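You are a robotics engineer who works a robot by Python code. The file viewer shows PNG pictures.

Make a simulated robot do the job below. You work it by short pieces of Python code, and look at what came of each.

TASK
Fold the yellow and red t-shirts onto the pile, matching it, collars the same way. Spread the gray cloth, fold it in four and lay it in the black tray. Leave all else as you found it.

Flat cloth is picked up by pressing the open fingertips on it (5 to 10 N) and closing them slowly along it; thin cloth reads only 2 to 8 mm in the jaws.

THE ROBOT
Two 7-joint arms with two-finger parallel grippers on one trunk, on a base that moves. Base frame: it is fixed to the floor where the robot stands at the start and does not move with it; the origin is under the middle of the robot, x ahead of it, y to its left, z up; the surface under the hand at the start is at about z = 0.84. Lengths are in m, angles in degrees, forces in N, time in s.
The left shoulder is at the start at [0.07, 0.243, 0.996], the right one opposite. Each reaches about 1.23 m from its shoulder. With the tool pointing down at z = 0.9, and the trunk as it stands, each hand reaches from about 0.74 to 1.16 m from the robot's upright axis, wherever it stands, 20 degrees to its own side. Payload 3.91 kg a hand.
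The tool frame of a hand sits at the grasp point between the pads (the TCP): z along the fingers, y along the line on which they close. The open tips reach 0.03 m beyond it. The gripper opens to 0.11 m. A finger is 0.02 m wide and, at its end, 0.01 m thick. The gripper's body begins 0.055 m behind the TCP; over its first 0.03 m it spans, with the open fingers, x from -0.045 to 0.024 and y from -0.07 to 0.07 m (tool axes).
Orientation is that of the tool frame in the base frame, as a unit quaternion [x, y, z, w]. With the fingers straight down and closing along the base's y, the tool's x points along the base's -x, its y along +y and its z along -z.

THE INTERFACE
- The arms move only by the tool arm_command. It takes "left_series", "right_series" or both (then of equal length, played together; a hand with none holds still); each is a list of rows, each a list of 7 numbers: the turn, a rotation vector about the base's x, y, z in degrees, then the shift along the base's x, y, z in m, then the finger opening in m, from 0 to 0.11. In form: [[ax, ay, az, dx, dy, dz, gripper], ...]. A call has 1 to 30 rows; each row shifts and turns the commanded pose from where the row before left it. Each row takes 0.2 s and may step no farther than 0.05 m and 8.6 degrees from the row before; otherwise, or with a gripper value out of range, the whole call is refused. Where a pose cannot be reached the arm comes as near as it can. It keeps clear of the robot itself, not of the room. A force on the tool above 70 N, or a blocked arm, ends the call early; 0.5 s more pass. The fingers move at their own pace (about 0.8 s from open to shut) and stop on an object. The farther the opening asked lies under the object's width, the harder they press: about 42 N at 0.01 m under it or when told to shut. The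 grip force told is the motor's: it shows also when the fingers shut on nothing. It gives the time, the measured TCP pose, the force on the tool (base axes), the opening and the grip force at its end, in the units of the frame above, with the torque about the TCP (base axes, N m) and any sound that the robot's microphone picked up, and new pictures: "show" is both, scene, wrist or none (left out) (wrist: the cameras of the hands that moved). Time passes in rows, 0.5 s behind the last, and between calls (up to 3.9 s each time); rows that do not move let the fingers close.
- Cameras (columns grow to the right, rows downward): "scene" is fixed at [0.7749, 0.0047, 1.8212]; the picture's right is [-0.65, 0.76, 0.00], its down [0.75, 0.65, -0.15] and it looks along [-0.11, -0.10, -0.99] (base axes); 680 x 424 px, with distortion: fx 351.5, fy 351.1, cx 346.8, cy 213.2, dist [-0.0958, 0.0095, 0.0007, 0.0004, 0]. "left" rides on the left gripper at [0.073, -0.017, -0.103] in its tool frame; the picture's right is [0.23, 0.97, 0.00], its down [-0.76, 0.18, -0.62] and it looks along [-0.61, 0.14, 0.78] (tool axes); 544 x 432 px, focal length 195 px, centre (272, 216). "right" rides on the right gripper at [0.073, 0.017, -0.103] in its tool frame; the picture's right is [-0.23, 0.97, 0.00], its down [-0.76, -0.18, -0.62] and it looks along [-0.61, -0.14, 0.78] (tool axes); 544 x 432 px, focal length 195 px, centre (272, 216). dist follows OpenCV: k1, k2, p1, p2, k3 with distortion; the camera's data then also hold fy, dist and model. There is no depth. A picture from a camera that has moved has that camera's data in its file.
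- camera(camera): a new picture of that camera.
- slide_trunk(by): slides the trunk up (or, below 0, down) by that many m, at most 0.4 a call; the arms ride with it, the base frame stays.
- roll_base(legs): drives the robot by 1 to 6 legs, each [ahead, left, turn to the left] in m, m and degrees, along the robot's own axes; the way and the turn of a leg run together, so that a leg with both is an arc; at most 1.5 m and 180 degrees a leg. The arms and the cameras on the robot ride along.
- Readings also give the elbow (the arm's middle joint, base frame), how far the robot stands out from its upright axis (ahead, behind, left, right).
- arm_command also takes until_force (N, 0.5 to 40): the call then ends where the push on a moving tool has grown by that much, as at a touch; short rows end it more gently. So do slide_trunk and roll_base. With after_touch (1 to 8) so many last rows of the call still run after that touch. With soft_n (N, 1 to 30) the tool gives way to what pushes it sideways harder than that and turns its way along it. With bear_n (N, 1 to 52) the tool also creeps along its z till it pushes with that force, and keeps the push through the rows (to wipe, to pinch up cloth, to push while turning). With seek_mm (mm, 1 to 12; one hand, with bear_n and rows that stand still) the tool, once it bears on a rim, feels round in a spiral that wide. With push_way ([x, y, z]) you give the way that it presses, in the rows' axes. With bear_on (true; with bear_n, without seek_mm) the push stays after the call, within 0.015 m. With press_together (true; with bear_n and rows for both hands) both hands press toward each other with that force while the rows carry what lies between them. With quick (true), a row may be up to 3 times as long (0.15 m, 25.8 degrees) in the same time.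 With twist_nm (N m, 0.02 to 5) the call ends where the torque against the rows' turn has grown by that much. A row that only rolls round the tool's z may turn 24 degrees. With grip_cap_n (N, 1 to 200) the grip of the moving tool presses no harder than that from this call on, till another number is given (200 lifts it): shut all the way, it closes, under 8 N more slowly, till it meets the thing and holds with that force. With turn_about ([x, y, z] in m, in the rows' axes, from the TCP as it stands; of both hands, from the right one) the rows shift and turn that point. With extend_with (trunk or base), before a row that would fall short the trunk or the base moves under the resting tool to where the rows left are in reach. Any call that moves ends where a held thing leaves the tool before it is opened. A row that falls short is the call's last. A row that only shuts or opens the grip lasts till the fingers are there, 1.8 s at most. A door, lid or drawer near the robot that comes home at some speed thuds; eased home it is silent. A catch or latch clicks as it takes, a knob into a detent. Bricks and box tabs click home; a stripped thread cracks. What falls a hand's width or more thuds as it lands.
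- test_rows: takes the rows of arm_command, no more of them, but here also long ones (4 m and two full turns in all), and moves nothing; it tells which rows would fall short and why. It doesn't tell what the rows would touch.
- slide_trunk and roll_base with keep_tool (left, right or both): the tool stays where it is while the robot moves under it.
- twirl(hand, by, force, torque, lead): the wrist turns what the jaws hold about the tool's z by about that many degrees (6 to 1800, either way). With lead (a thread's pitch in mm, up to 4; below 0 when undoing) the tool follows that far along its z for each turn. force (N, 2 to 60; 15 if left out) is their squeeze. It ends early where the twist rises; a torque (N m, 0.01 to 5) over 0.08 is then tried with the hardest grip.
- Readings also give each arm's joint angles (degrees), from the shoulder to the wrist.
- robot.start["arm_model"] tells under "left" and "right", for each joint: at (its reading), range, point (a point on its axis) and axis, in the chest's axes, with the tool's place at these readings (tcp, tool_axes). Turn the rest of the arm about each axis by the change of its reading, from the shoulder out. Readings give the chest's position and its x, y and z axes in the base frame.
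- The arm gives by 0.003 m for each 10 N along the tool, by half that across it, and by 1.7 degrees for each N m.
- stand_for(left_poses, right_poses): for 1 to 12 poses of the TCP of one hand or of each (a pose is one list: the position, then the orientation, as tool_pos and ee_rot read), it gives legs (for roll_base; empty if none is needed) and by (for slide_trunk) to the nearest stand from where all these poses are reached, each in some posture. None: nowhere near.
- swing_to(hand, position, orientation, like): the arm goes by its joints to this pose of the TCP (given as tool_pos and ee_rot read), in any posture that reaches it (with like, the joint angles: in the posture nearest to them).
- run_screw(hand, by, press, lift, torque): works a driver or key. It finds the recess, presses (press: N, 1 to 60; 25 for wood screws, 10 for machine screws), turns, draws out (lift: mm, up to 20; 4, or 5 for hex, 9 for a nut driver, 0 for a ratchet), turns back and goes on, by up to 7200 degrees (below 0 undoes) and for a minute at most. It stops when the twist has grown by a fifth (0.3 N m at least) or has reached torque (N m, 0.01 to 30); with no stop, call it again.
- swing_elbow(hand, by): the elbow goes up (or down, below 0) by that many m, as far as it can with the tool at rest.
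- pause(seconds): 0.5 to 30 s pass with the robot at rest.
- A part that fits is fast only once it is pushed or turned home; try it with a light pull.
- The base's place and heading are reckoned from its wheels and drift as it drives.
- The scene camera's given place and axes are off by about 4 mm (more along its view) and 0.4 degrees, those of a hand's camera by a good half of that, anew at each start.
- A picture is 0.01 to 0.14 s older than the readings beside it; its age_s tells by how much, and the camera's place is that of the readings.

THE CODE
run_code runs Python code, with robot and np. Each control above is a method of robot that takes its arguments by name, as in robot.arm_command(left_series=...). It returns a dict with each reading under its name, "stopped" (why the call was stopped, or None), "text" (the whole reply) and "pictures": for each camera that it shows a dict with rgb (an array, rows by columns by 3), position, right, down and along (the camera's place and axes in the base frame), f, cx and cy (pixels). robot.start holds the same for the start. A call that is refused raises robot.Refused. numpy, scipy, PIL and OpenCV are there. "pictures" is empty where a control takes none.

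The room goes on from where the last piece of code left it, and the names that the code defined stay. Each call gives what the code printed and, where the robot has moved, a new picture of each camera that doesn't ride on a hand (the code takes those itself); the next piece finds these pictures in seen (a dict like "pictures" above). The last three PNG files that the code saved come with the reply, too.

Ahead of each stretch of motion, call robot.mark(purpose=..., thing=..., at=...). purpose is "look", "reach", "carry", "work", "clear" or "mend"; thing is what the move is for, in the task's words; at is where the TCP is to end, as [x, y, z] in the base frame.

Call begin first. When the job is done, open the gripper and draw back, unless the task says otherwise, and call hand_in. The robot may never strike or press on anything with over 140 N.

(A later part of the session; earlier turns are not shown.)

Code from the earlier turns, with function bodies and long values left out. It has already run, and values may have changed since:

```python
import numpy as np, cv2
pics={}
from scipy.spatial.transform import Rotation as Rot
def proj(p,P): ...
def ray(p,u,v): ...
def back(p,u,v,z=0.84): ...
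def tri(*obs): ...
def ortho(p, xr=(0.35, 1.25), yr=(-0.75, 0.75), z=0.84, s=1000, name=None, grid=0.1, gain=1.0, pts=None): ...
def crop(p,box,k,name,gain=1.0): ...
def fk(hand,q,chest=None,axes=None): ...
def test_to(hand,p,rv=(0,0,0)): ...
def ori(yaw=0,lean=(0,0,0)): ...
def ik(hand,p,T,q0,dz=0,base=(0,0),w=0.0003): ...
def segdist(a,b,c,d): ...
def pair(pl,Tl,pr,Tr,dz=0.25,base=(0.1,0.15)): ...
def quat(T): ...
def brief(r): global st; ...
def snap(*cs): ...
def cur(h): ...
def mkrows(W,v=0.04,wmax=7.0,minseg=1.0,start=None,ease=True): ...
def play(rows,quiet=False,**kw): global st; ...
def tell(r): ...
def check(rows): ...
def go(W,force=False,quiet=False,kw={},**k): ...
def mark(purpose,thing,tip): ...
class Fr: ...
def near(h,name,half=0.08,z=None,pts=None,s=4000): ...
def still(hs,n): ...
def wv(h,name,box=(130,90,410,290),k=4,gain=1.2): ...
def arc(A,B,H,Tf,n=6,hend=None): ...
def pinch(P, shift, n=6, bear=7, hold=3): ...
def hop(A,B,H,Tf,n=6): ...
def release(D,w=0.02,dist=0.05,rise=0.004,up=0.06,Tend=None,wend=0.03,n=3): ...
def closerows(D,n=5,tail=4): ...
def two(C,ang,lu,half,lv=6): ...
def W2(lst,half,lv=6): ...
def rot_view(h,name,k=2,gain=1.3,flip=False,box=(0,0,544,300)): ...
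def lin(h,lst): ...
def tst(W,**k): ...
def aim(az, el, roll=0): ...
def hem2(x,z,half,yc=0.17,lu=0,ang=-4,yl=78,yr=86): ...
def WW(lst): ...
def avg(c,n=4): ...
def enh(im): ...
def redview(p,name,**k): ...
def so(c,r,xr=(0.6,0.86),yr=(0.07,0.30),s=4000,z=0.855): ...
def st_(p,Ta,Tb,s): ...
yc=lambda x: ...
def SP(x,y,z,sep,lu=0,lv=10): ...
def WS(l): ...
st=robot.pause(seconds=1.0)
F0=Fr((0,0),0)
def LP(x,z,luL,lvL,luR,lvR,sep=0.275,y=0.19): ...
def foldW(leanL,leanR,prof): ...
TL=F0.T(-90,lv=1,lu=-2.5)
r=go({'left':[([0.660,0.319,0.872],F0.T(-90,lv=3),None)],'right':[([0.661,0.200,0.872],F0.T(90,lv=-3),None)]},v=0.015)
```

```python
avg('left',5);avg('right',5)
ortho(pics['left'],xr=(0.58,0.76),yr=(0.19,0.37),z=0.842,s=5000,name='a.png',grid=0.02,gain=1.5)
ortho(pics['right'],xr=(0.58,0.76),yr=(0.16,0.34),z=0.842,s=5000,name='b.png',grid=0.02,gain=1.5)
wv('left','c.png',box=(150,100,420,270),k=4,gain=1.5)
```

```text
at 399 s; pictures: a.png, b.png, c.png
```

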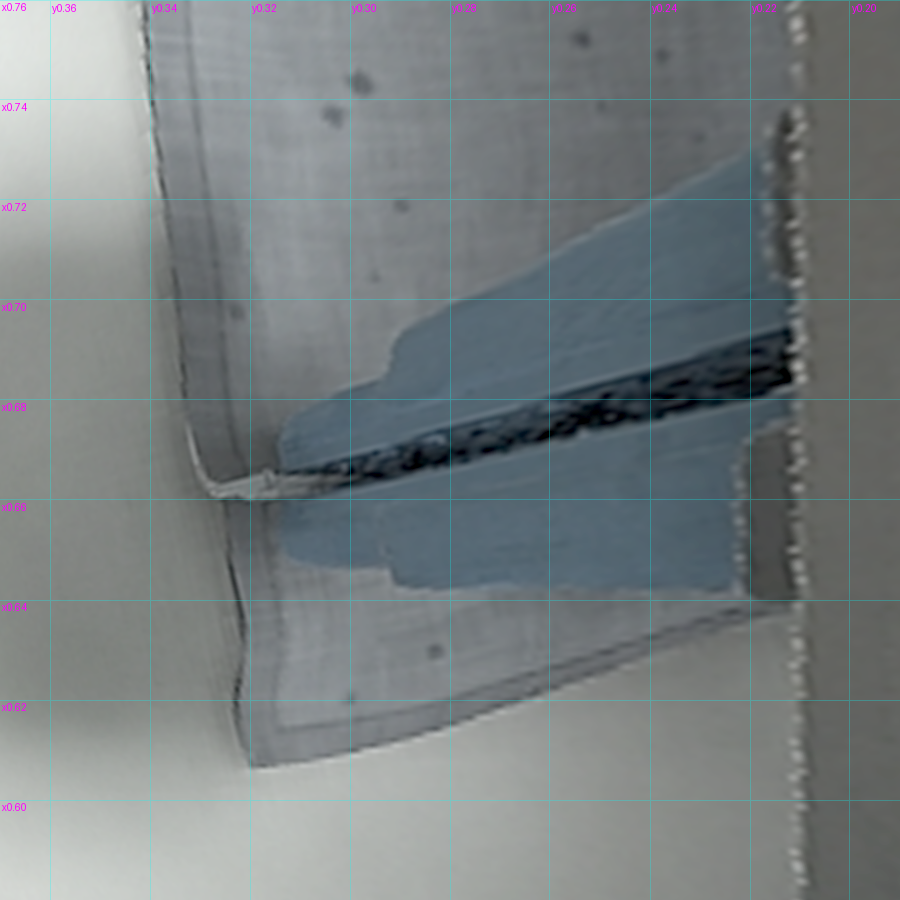

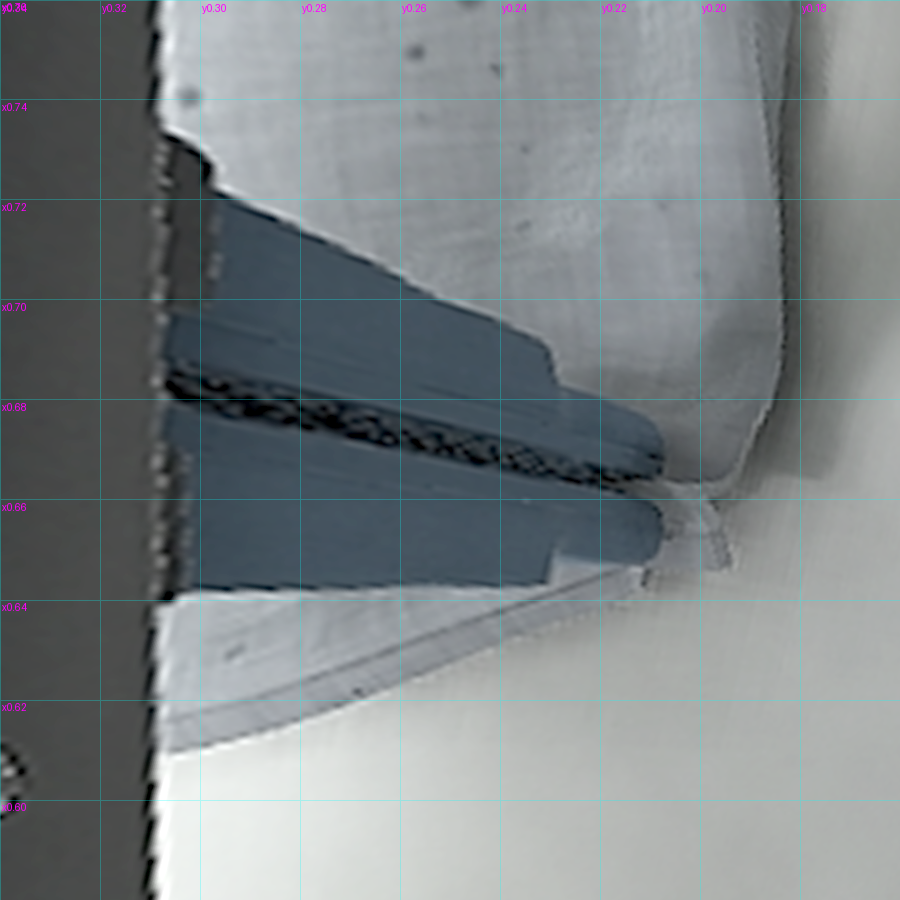

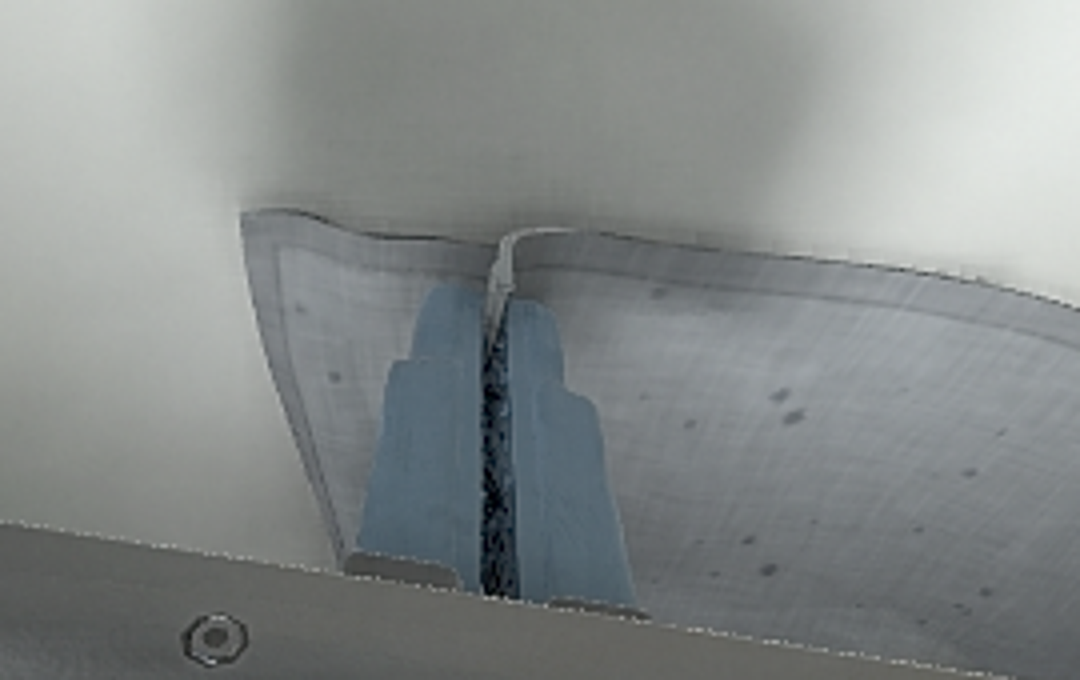

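```python
mark('mend','gray cloth',[0.650,0.316,0.843])
r=go({'left':[([0.651,0.317,0.849],F0.T(-90,lv=1,lu=-2),None)],'right':[([0.650,0.200,0.8435],F0.T(90,lv=-2),None)]},v=0.012,quiet=True)
TL=F0.T(-90,lv=0.5,lu=-4)
r=go({'left':[([0.649,0.317,0.849],None,0.008),([0.635,0.316,0.8495],TL,0.035),([0.635,0.316,0.849],TL,0.035)]},v=0.008,ease=False)
avg('left',3); near('left','b.png',half=0.05,z=0.843,s=5000); wv('left','a.png',box=(220,130,360,250),k=6,gain=1.6)
```

```text
stopped: None t 401.9 []
  left tip [0.634 0.316 0.849] z [ 0.07 -0.01 -1.  ] F [-0.9, -0.3, -0.1] w 0.0347 g 0.2 q [ 68.  53. -89. 134.  64. -86.  -8.]
  right tip [0.65  0.2   0.844] z [-0.    0.04 -1.  ] F [0.0, 0.2, 1.6] w 0.0023 g 42.0 q [  95.   22. -117.  121.   80.  -64.   10.]
at 402 s; pictures: scene, b.png, a.png
```

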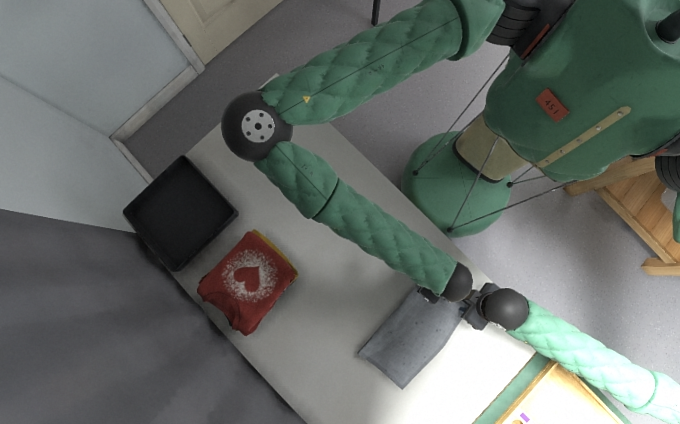

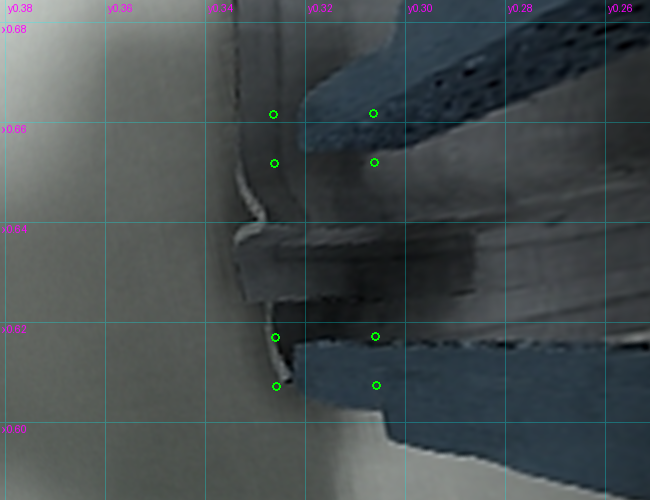

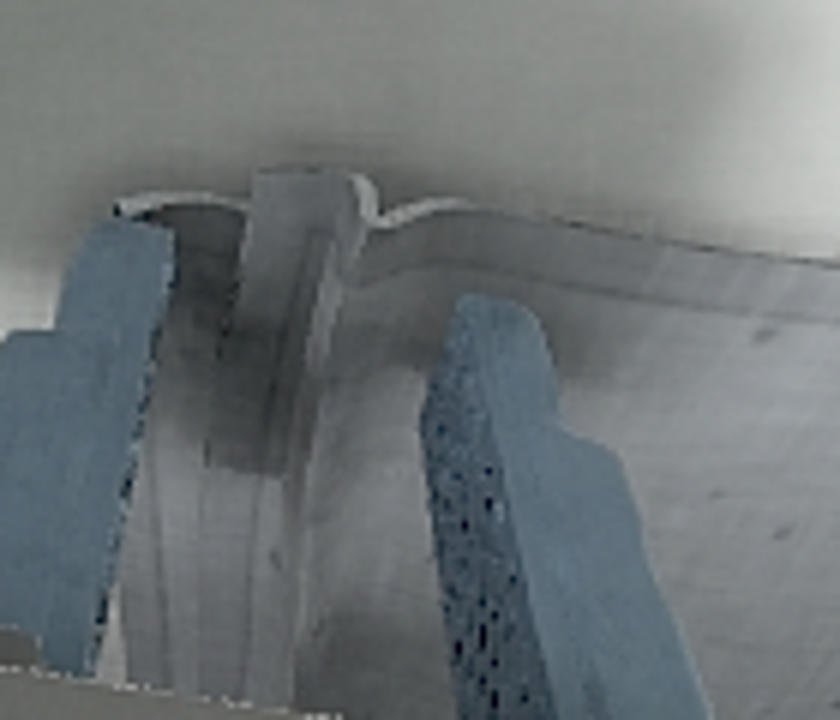

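```python
r=play({'left_series':[[0,0,0,0,-0.0003,-0.0012,0.035]]*3+[[0,0,0,0,0,0,0.035]],'right_series':[[0,0,0,0,0,0,0.0]]*4},bear_n=8,quiet=True)
for _ in range(3):
    if 6<abs(st['left_ft_force'][2])<11: break
    r=play(still(['left','right'],2),bear_n=8,quiet=True)
tell(r); print(st['left_ft_torque'])
p,T=cur('left')
rows=mkrows({'left':[(p+[0.016,0,-0.0003],F0.T(-90,lv=0.5,lu=-10),0.0)]},v=0.00201,ease=False)
rows['left_series']+=[[0,0,0,0,0,0,0.0]]*4
print(len(rows['left_series']))
r=play(rows,bear_n=8); print(st['left_ft_torque'])
avg('left',3)
wv('left','a.png',box=(220,130,360,250),k=6,gain=1.6)
```

```text
stopped: None t 403.5 []
  left tip [0.635 0.315 0.843] z [ 0.06 -0.01 -1.  ] F [-1.0, -0.2, 6.5] w 0.0347 g 0.1 q [ 68.  53. -90. 133.  64. -86.  -8.]
  right tip [0.65  0.2   0.843] z [-0.    0.04 -1.  ] F [0.6, 0.4, 7.7] w 0.0023 g 42.5 q [  95.   22. -117.  121.   80.  -64.   10.]
[-0.02, 0.07, 0.01]
12
stopped: None t 406.1 []
  left tip [0.65  0.315 0.844] z [ 0.18 -0.01 -0.98] F [-2.6, 0.2, 7.9] w 0.0082 g 11.4 q [ 67.  53. -90. 134.  57. -85.  -7.]
  right tip [0.65  0.2   0.843] z [ 0.    0.04 -1.  ] F [0.8, 0.5, 6.2] w 0.0023 g 42.0 q [  95.   22. -117.  121.   80.  -64.   10.]
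[0.0, -0.1, 0.01]
at 406 s; pictures: scene, a.png
```

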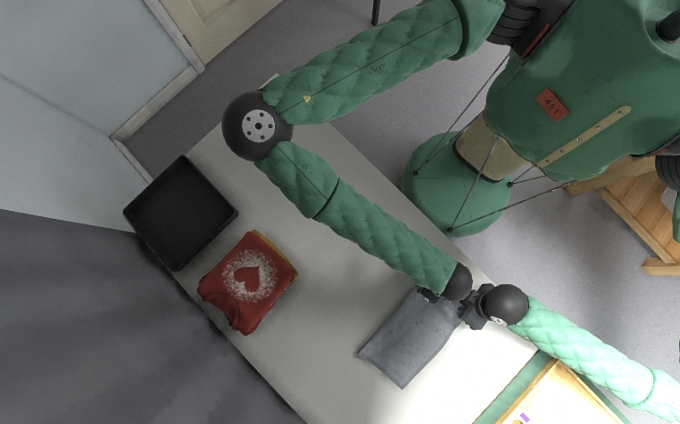

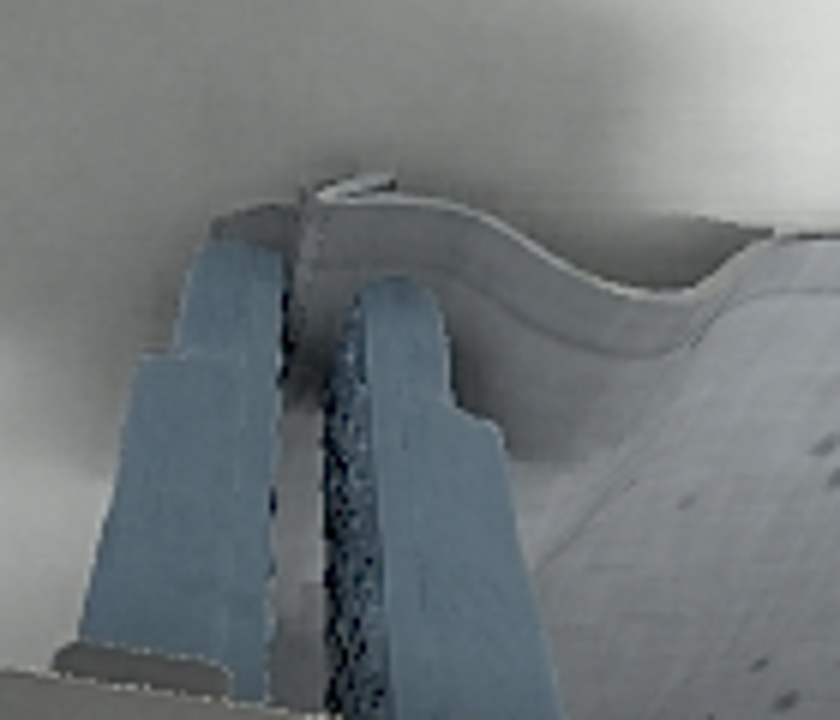

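```python
mark('work','gray cloth',[0.885,0.2,0.86])
r=go({'left':[([0.652,0.315,0.872],F0.T(-90,lv=2,lu=-4),0.0)],'right':[([0.658,0.200,0.872],F0.T(90,lv=-3),0.0)]},v=0.008)
avg('left',3);avg('right',3)
wv('left','a.png',box=(210,100,380,250),k=5,gain=1.6);wv('right','b.png',box=(170,100,340,250),k=5,gain=1.5)
```

```text
stopped: None t 407.7 []
  left tip [0.653 0.315 0.87 ] z [ 0.07 -0.04 -1.  ] F [-0.7, 0.1, -0.2] w 0.0027 g 41.5 q [ 69.  54. -87. 133.  68. -85. -10.]
  right tip [0.658 0.201 0.87 ] z [-0.    0.05 -1.  ] F [0.1, -0.1, -0.3] w 0.0023 g 42.2 q [  96.   23. -115.  122.   82.  -65.    9.]
at 408 s; pictures: scene, a.png, b.png
```

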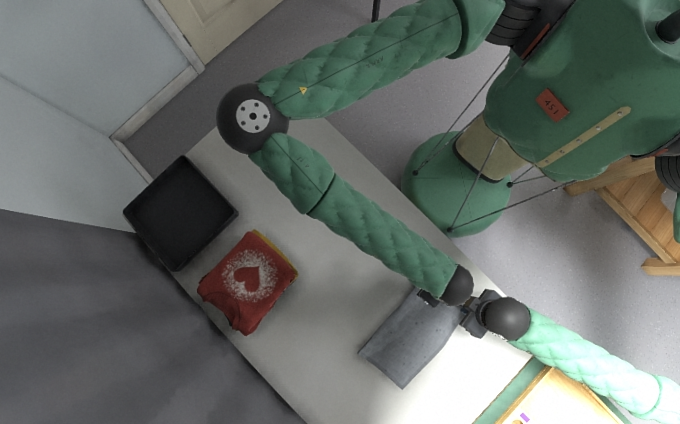

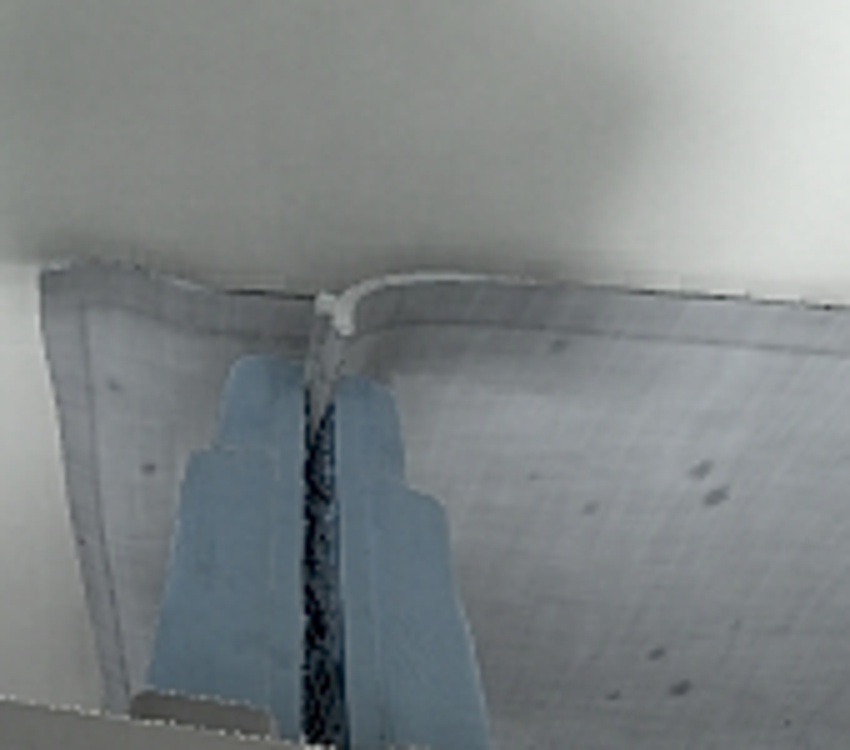

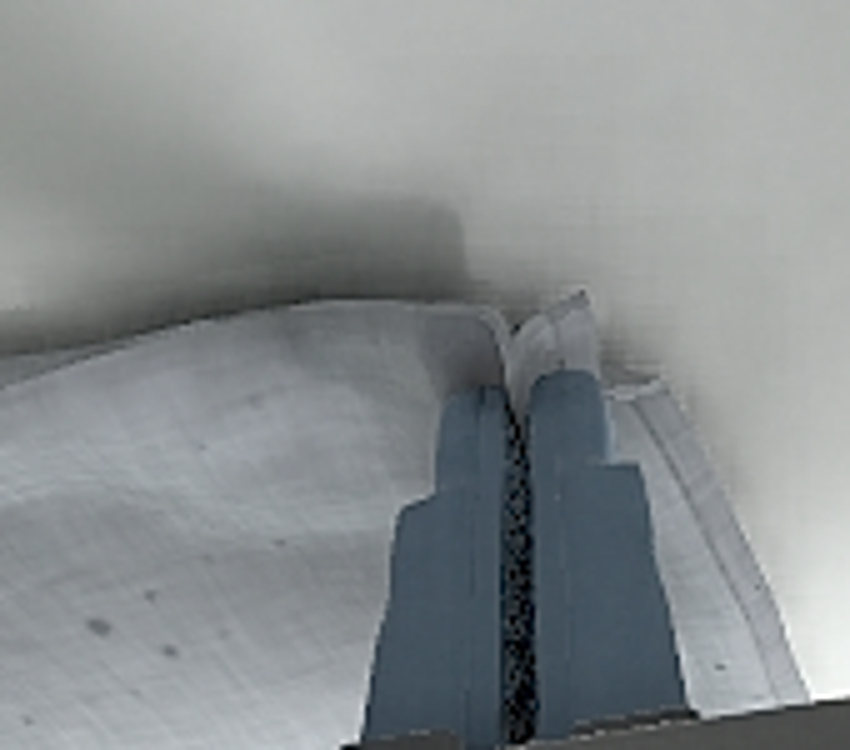

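```python
mark('mend','gray cloth',[0.638,0.314,0.843])
r=go({'left':[([0.640,0.315,0.851],F0.T(-90,lv=0.5,lu=-3),None)],'right':[([0.650,0.200,0.8435],F0.T(90,lv=-2),None)]},v=0.012,quiet=True)
TL=F0.T(-90,lv=0.5,lu=-3)
r=go({'left':[([0.637,0.315,0.851],None,0.008),([0.621,0.314,0.852],TL,0.037),([0.621,0.314,0.850],TL,0.037)]},v=0.008,ease=False)
avg('left',3); near('left','b.png',half=0.05,z=0.843,s=5000); wv('left','a.png',box=(220,130,360,250),k=6,gain=1.6)
```

```text
stopped: None t 410.8 []
  left tip [0.621 0.314 0.85 ] z [ 0.06 -0.01 -1.  ] F [-0.4, 0.0, -0.2] w 0.0374 g 0.1 q [ 67.  53. -89. 135.  65. -87.  -7.]
  right tip [0.65  0.2   0.844] z [-0.01  0.04 -1.  ] F [0.0, 0.2, 1.3] w 0.0023 g 41.6 q [  95.   22. -117.  121.   80.  -64.   10.]
at 411 s; pictures: scene, b.png, a.png
```

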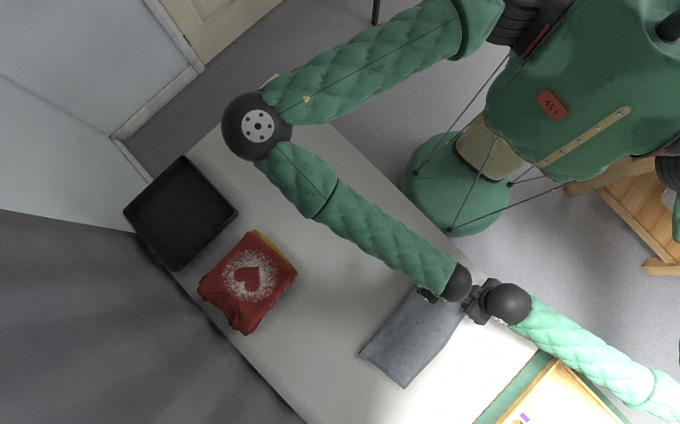

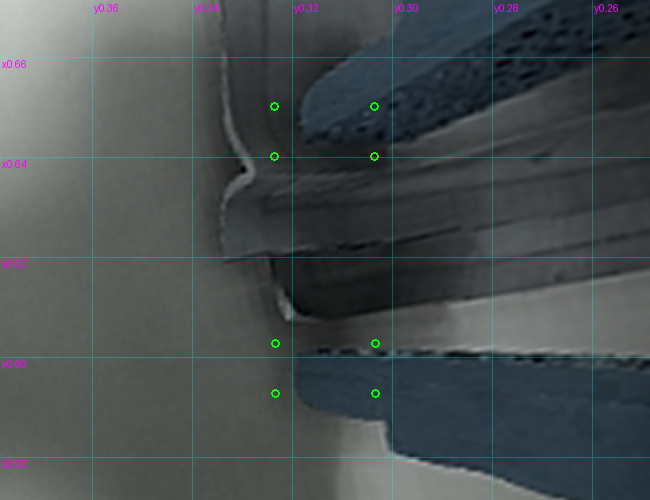

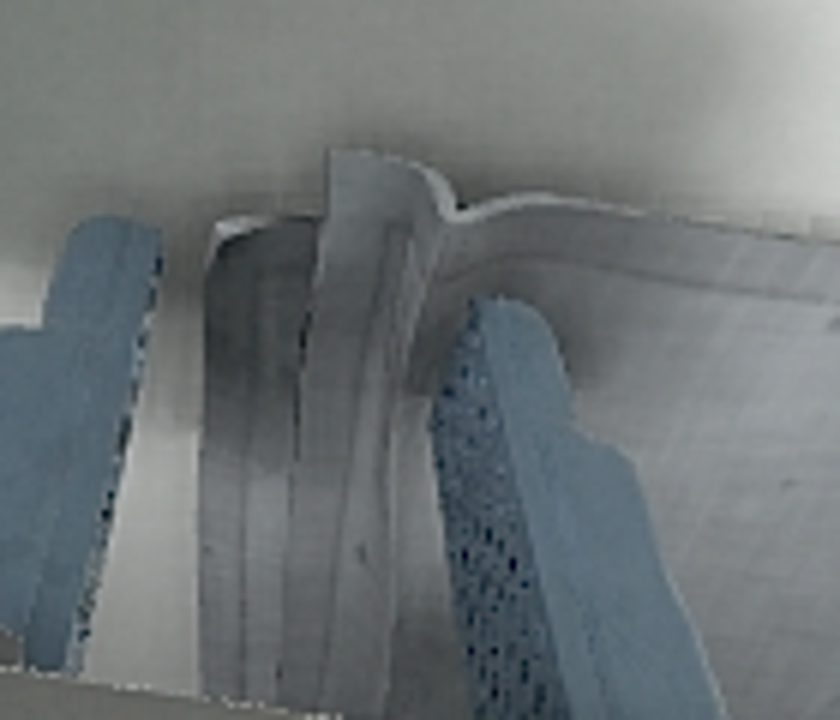

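```python
T0=np.array(st['left_ft_torque']);Fb=np.array(st['left_ft_force']);print('free',T0,Fb)
r=play({'left_series':[[0,0,0,0,0.0003,-0.0015,0.037]]*3+[[0,0,0,0,0,0,0.037]],'right_series':[[0,0,0,0,0,0,0.0]]*4},bear_n=9,quiet=True)
for _ in range(3):
    if 6.5<abs(st['left_ft_force'][2])<12: break
    r=play(still(['left','right'],2),bear_n=9,quiet=True)
tell(r)
def cop():
    F=np.array(st['left_ft_force'])-Fb;M=np.array(st['left_ft_torque'])-T0
    return -(M[1]+0.03*F[0])/F[2], (M[0]-0.03*F[1])/F[2]
print(st['left_ft_torque'],'cop x,y',cop(),cur('left'))
```

```text
free [-0.02 -0.07  0.  ] [-0.4  0.  -0.2]
stopped: None t 412.5 []
  left tip [0.622 0.314 0.841] z [ 0.06 -0.01 -1.  ] F [-0.9, -0.4, 6.6] w 0.0374 g 0.5 q [ 66.  53. -89. 134.  64. -86.  -8.]
  right tip [0.65  0.2   0.843] z [-0.01  0.03 -1.  ] F [-1.1, -0.8, 10.3] w 0.0023 g 41.3 q [  95.   22. -117.  121.   80.  -64.   10.]
[-0.01, -0.12, 0.02] cop x,y (np.float64(0.009558823529411764), np.float64(0.003235294117647059)) (array([0.621, 0.314, 0.841]), array([[ 0.   ,  0.998,  0.057],
       [ 1.   ,  0.   , -0.006],
       [-0.006,  0.057, -0.998]]))
at 413 s; pictures: scene
```

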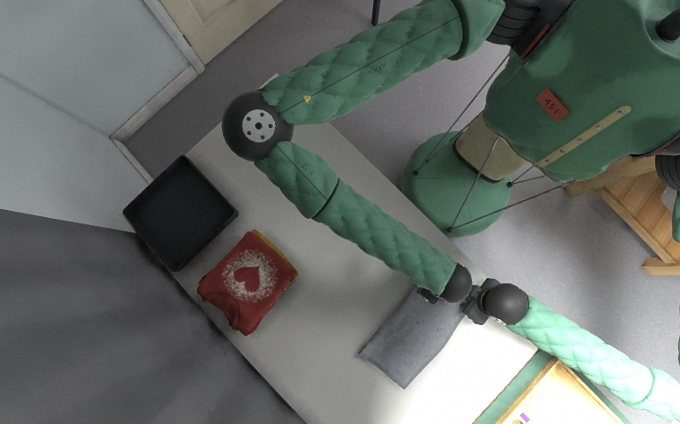

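```python
p,T=cur('left'); w0=0.037; xi=p[0]+w0/2
ws=[0.0325,0.028,0.0235,0.019,0.0145,0.010,0.005,0.0]
rows=[];Tp=T;pp=p.copy()
for w in ws:
    til=min(10.5,np.degrees(np.arctan(0.00255/(w+0.007))))
    Tn=Rot.from_euler('y',-(til-3.3),degrees=True).as_matrix()@T
    pn=np.array([xi-max(w,0.004)/2,p[1],p[2]])
    d=(pn-0.03*Tn[:,2])-(pp-0.03*Tp[:,2]); rv=np.degrees(Rot.from_matrix(Tn@Tp.T).as_rotvec())
    rows.append([float(x) for x in np.r_[rv,d,w]]);Tp=Tn;pp=pn
rows+=[[0,0,0,0,0,0,0.0]]*4
print(np.round(rows,4)[:8], Tp[:,2])
r=play({'left_series':rows},bear_n=9); print(st['left_ft_torque'],cop())
avg('left',3)
wv('left','a.png',box=(220,130,360,250),k=6,gain=1.6)
```

```text
[[-0.    -0.394  0.     0.002  0.    -0.     0.033]
 [ 0.    -0.473 -0.     0.002  0.    -0.     0.028]
 [-0.    -0.612 -0.     0.002  0.    -0.     0.024]
 [ 0.    -0.822  0.     0.002  0.    -0.     0.019]
 [ 0.    -1.163 -0.     0.002  0.    -0.     0.015]
 [-0.    -1.767  0.     0.001  0.    -0.     0.01 ]
 [-0.    -1.969 -0.     0.002  0.    -0.     0.005]
 [ 0.     0.     0.     0.001  0.     0.     0.   ]] [ 0.181 -0.006 -0.983]
stopped: None t 415.3 []
  left tip [0.636 0.315 0.842] z [ 0.18 -0.01 -0.98] F [-6.9, -0.2, 8.0] w 0.0039 g 40.3 q [ 66.  54. -90. 136.  56. -86.  -6.]
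  right tip [0.65  0.2   0.843] z [-0.01  0.04 -1.  ] F [-0.8, -0.6, 8.7] w 0.0023 g 42.3 q [  95.   22. -117.  121.   80.  -64.   10.]
[0.04, 0.08, 0.06] (np.float64(0.005487804878048779), np.float64(0.008048780487804878))
at 415 s; pictures: scene, a.png
```

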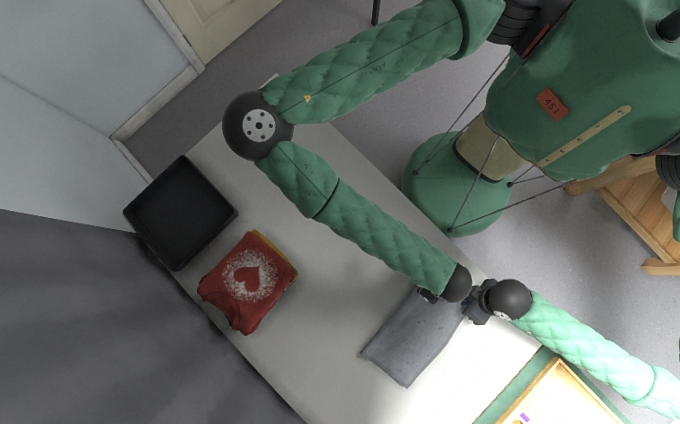

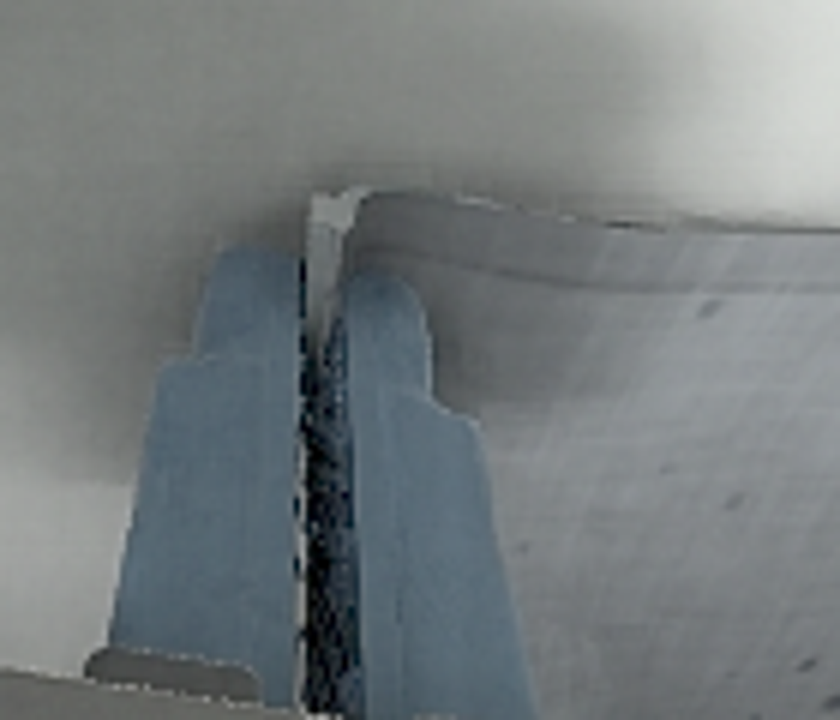

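```python
mark('work','gray cloth',[0.892,0.188,0.862])
r=go({'left':[([0.648,0.314,0.874],F0.T(-90,lv=2,lu=-6),0.0)],'right':[([0.660,0.200,0.872],F0.T(90,lv=-3),0.0)]},v=0.012)
avg('left',3);avg('right',3);avg('scene',4)
wv('left','a.png',box=(210,100,380,250),k=5,gain=1.6);wv('right','b.png',box=(170,100,340,250),k=5,gain=1.5)
ortho(pics['scene'],xr=(0.66,0.98),yr=(0.12,0.40),z=0.845,s=2500,name='c.png',grid=0.02,gain=1.2)
```

```text
stopped: None t 416.8 []
  left tip [0.65  0.314 0.872] z [ 0.11 -0.04 -0.99] F [-0.9, 0.2, -0.1] w 0.0035 g 39.2 q [ 68.  54. -86. 134.  65. -86. -10.]
  right tip [0.66  0.2   0.869] z [ 0.01  0.05 -1.  ] F [-0.1, 0.0, -0.4] w 0.0023 g 41.6 q [  96.   23. -115.  122.   82.  -65.    9.]
at 417 s; pictures: scene, a.png, b.png, c.png
```

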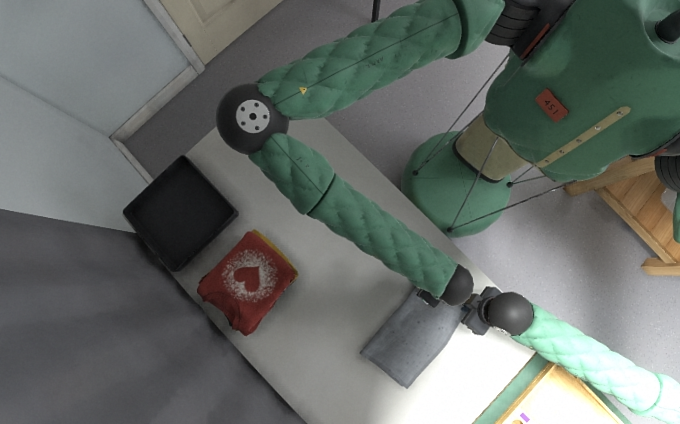

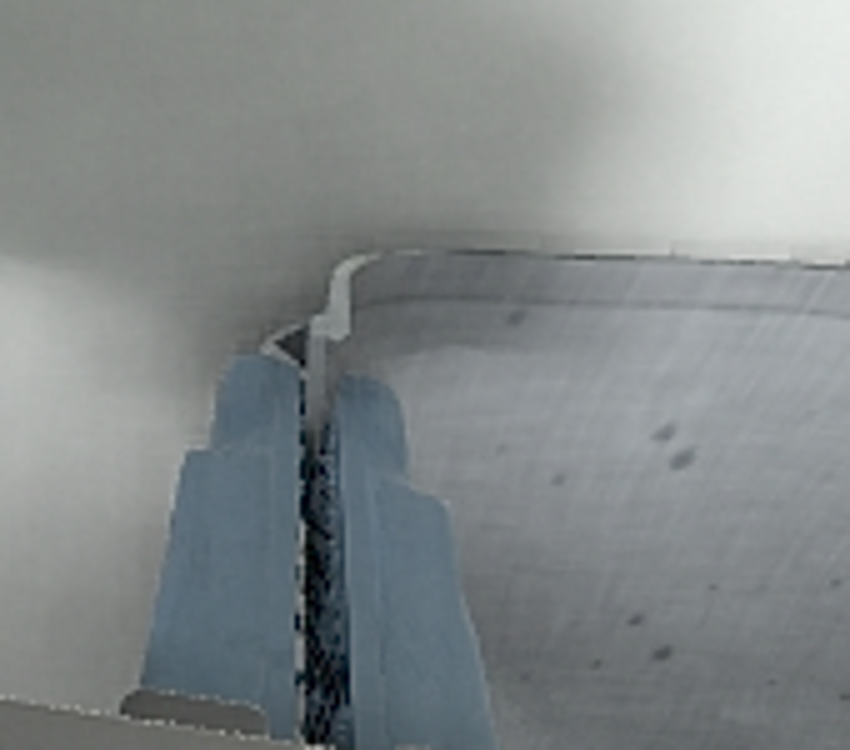

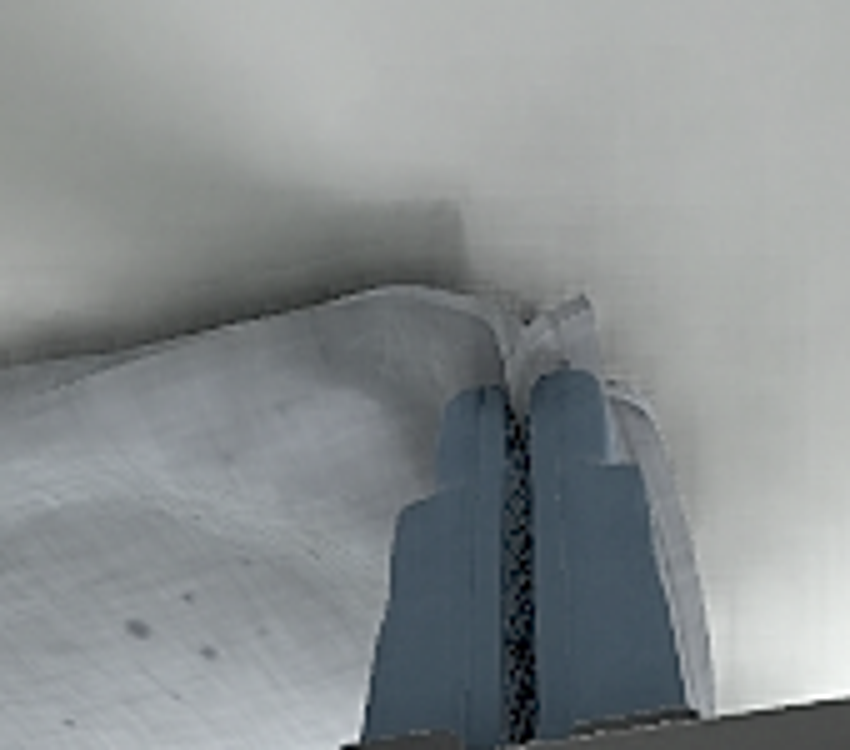

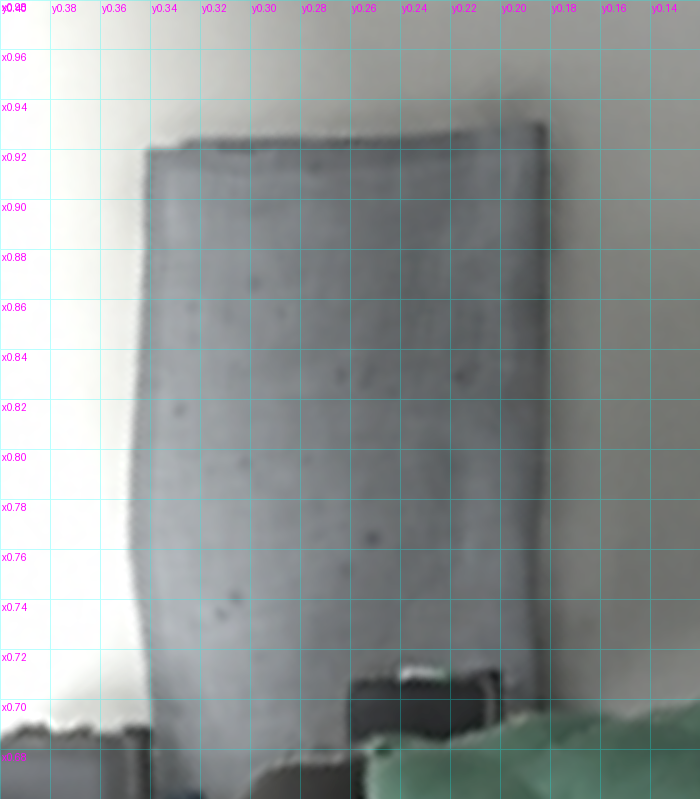

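```python
def PP(xl,xr,z,yl,yr,lu,lv=4): return (np.array([xl,yl,z]),F0.T(-90,lu=lu,lv=lv),None),(np.array([xr,yr,z]),F0.T(90,lu=lu,lv=-lv),None)
l=[PP(0.698,0.703,0.926,0.312,0.198,6),PP(0.765,0.768,0.945,0.310,0.196,20),PP(0.828,0.829,0.917,0.308,0.194,33),PP(0.878,0.877,0.866,0.306,0.192,40)]
W={'left':[a[0] for a in l],'right':[a[1] for a in l]}
r=go(W,v=0.02)
avg('left',3);avg('right',3);avg('scene',4)
wv('left','a.png',box=(130,100,380,270),k=4,gain=1.5);wv('right','b.png',box=(170,100,420,270),k=4,gain=1.4)
ortho(pics['scene'],xr=(0.70,0.98),yr=(0.12,0.40),z=0.848,s=2500,name='c.png',grid=0.02,gain=1.2)
```

```text
stopped: None t 420.6 []
  left tip [0.878 0.306 0.866] z [-0.64 -0.06 -0.77] F [-0.9, 0.4, -1.0] w 0.0035 g 39.2 q [  78.   32.  -92.   77.  112. -104.  -43.]
  right tip [0.876 0.192 0.866] z [-0.64  0.07 -0.77] F [-0.9, -0.2, -0.1] w 0.0023 g 42.4 q [  85.   14. -106.   69.  126.  -94.  -39.]
at 421 s; pictures: scene, a.png, b.png, c.png
```

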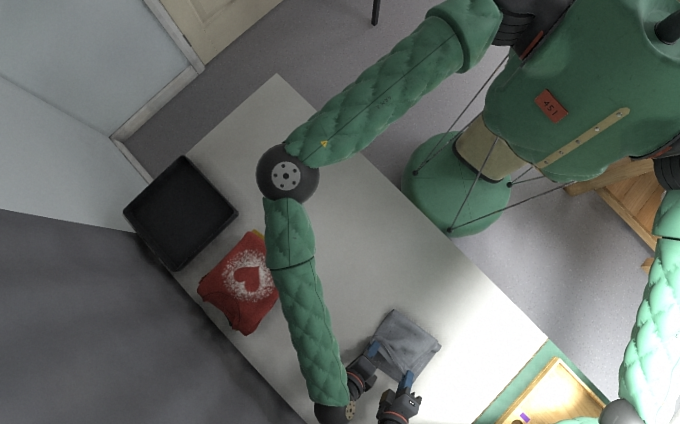

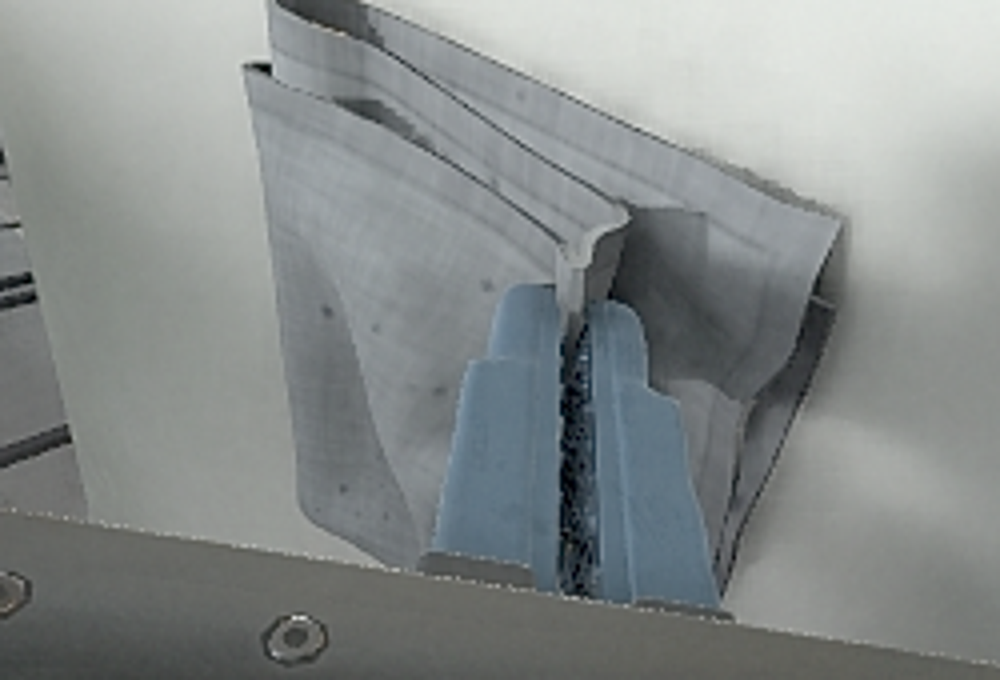

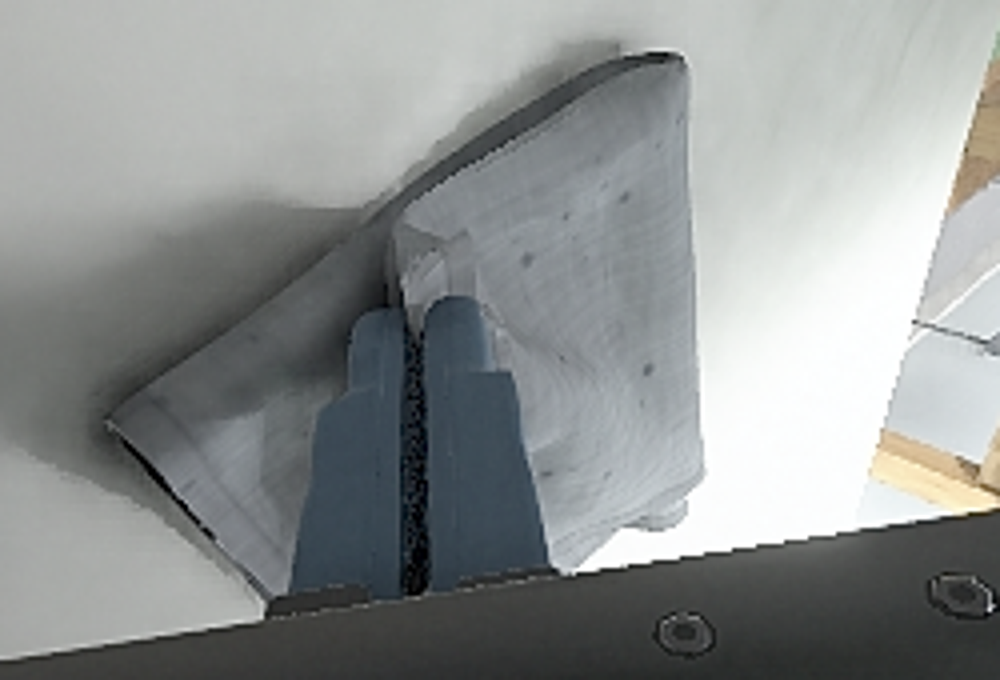

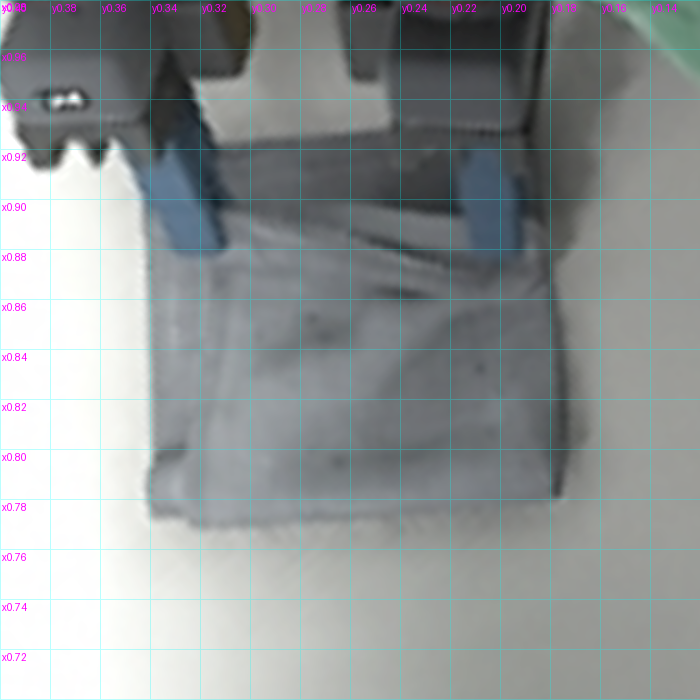

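```python
def Q(xl,xr,zl,zr,yl,yr,lu,w,lv=4): return (np.array([xl,yl,zl]),F0.T(-90,lu=lu,lv=lv),w),(np.array([xr,yr,zr]),F0.T(90,lu=lu,lv=-lv),w)
def WQ(l): return {'left':[a[0] for a in l],'right':[a[1] for a in l]}
r=go(WQ([Q(0.886,0.880,0.861,0.864,0.311,0.197,40,0.0)]),v=0.008,ease=False,quiet=True)
mark('clear','gray cloth',[0.895,0.197,0.864])
r=go(WQ([Q(0.886,0.880,0.862,0.865,0.311,0.197,40,0.016),Q(0.887,0.881,0.863,0.866,0.311,0.197,40,0.016),Q(0.888,0.882,0.863,0.866,0.311,0.197,40,0.016),Q(0.898,0.892,0.861,0.865,0.312,0.197,30,0.016)]),v=0.006,ease=False)
avg('left',3);avg('right',3);avg('scene',4)
wv('left','a.png',box=(130,90,380,270),k=4,gain=1.5);wv('right','b.png',box=(170,90,420,270),k=4,gain=1.4)
ortho(pics['scene'],xr=(0.70,0.98),yr=(0.12,0.40),z=0.848,s=2500,name='c.png',grid=0.02,gain=1.2)
```

```text
stopped: None t 423.0 []
  left tip [0.898 0.312 0.861] z [-0.5  -0.06 -0.86] F [-0.8, 0.3, -0.2] w 0.0156 g 0.1 q [ 78.  33. -91.  80. 106. -98. -44.]
  right tip [0.891 0.198 0.866] z [-0.5   0.06 -0.86] F [-0.2, -0.8, -0.6] w 0.0152 g 0.0 q [  88.   15. -106.   73.  120.  -87.  -37.]
at 423 s; pictures: scene, a.png, b.png, c.png
```

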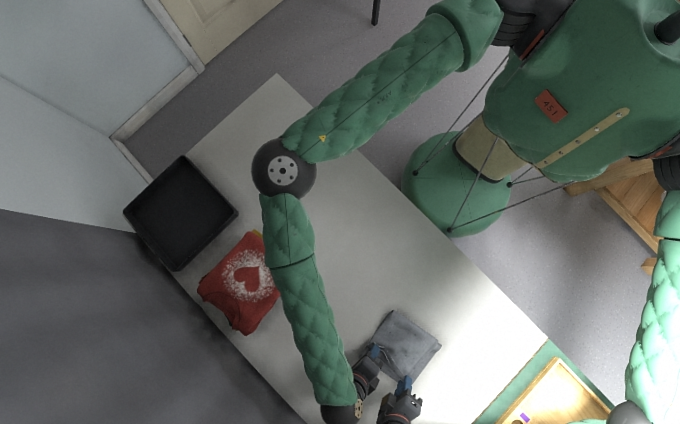

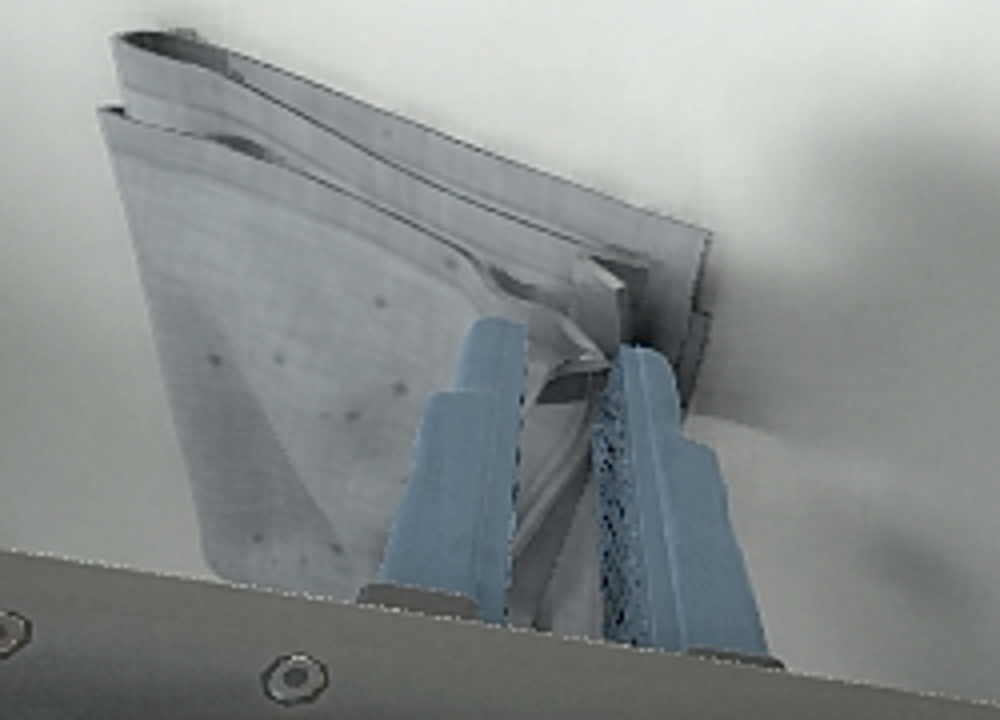

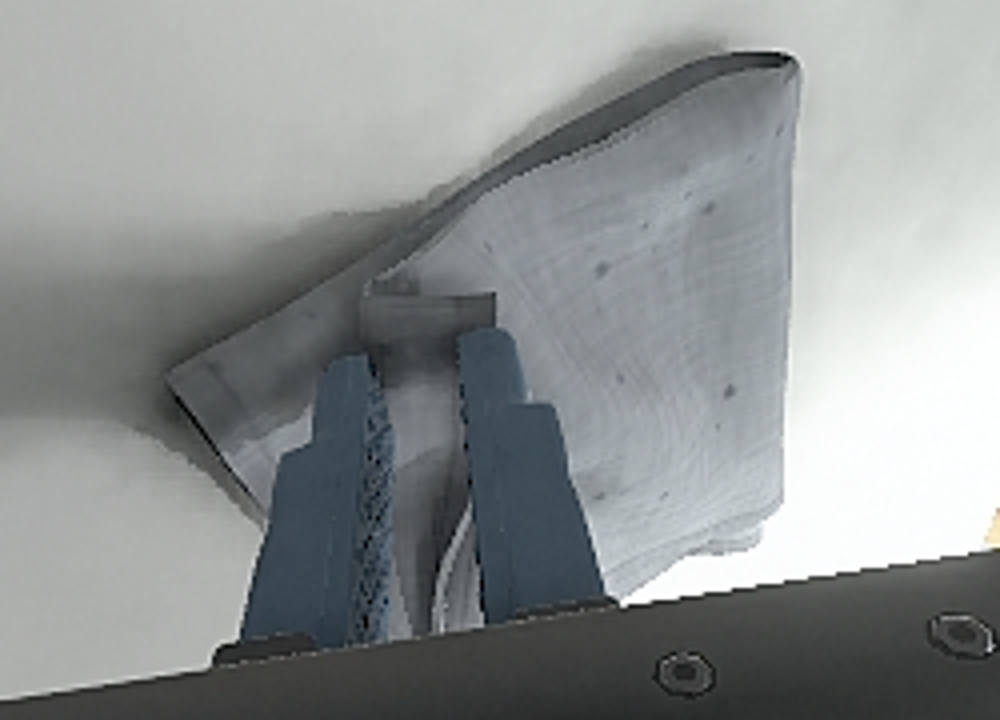

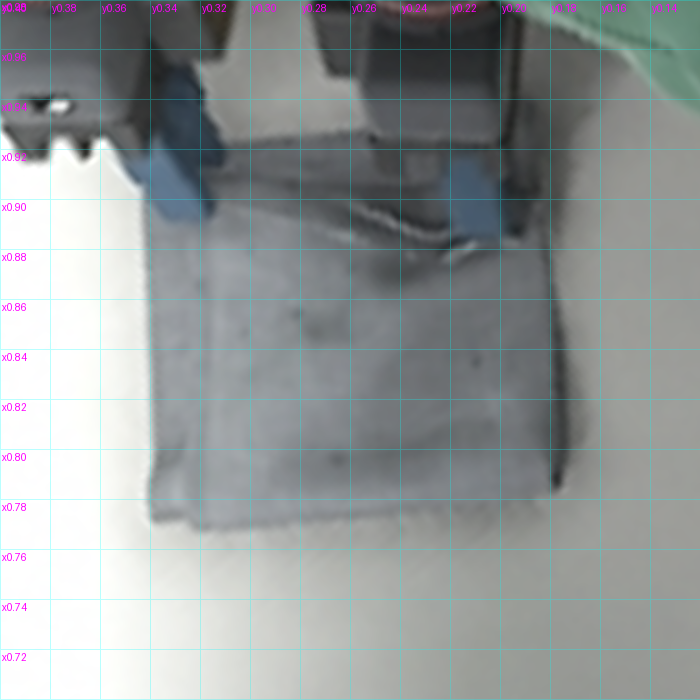

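```python
mark('work','gray cloth',[0.855,0.206,0.862])
W={'left':[([0.905,0.312,0.856],F0.T(-90,lu=15,lv=3),0.016),([0.909,0.313,0.850],F0.T(-90,lu=4,lv=2),0.016),([0.909,0.313,0.8455],F0.T(-90,lu=0,lv=2),0.016)],
   'right':[([0.888,0.200,0.890],F0.T(90,lu=18,lv=-5),0.014),([0.866,0.203,0.892],F0.T(90,lu=6,lv=-6),0.0),([0.853,0.205,0.876],F0.T(90,lu=0,lv=-6),0.0)]}
r=go(W,v=0.014)
avg('left',3);avg('right',3);avg('scene',4)
wv('left','a.png',box=(130,90,380,270),k=4,gain=1.5);wv('right','b.png',box=(150,100,400,280),k=4,gain=1.4)
ortho(pics['scene'],xr=(0.70,0.98),yr=(0.12,0.40),z=0.848,s=2500,name='c.png',grid=0.02,gain=1.2)
```

```text
stopped: None t 425.2 []
  left tip [0.909 0.313 0.846] z [-0.   -0.04 -1.  ] F [-0.6, 0.5, 2.5] w 0.0156 g 0.0 q [ 80.  40. -94.  96.  81. -78. -33.]
  right tip [0.853 0.204 0.875] z [-0.    0.11 -0.99] F [0.1, 0.1, -0.2] w 0.0 g 32.6 q [  95.   22. -112.   98.   93.  -63.  -15.]
at 425 s; pictures: scene, a.png, b.png, c.png
```

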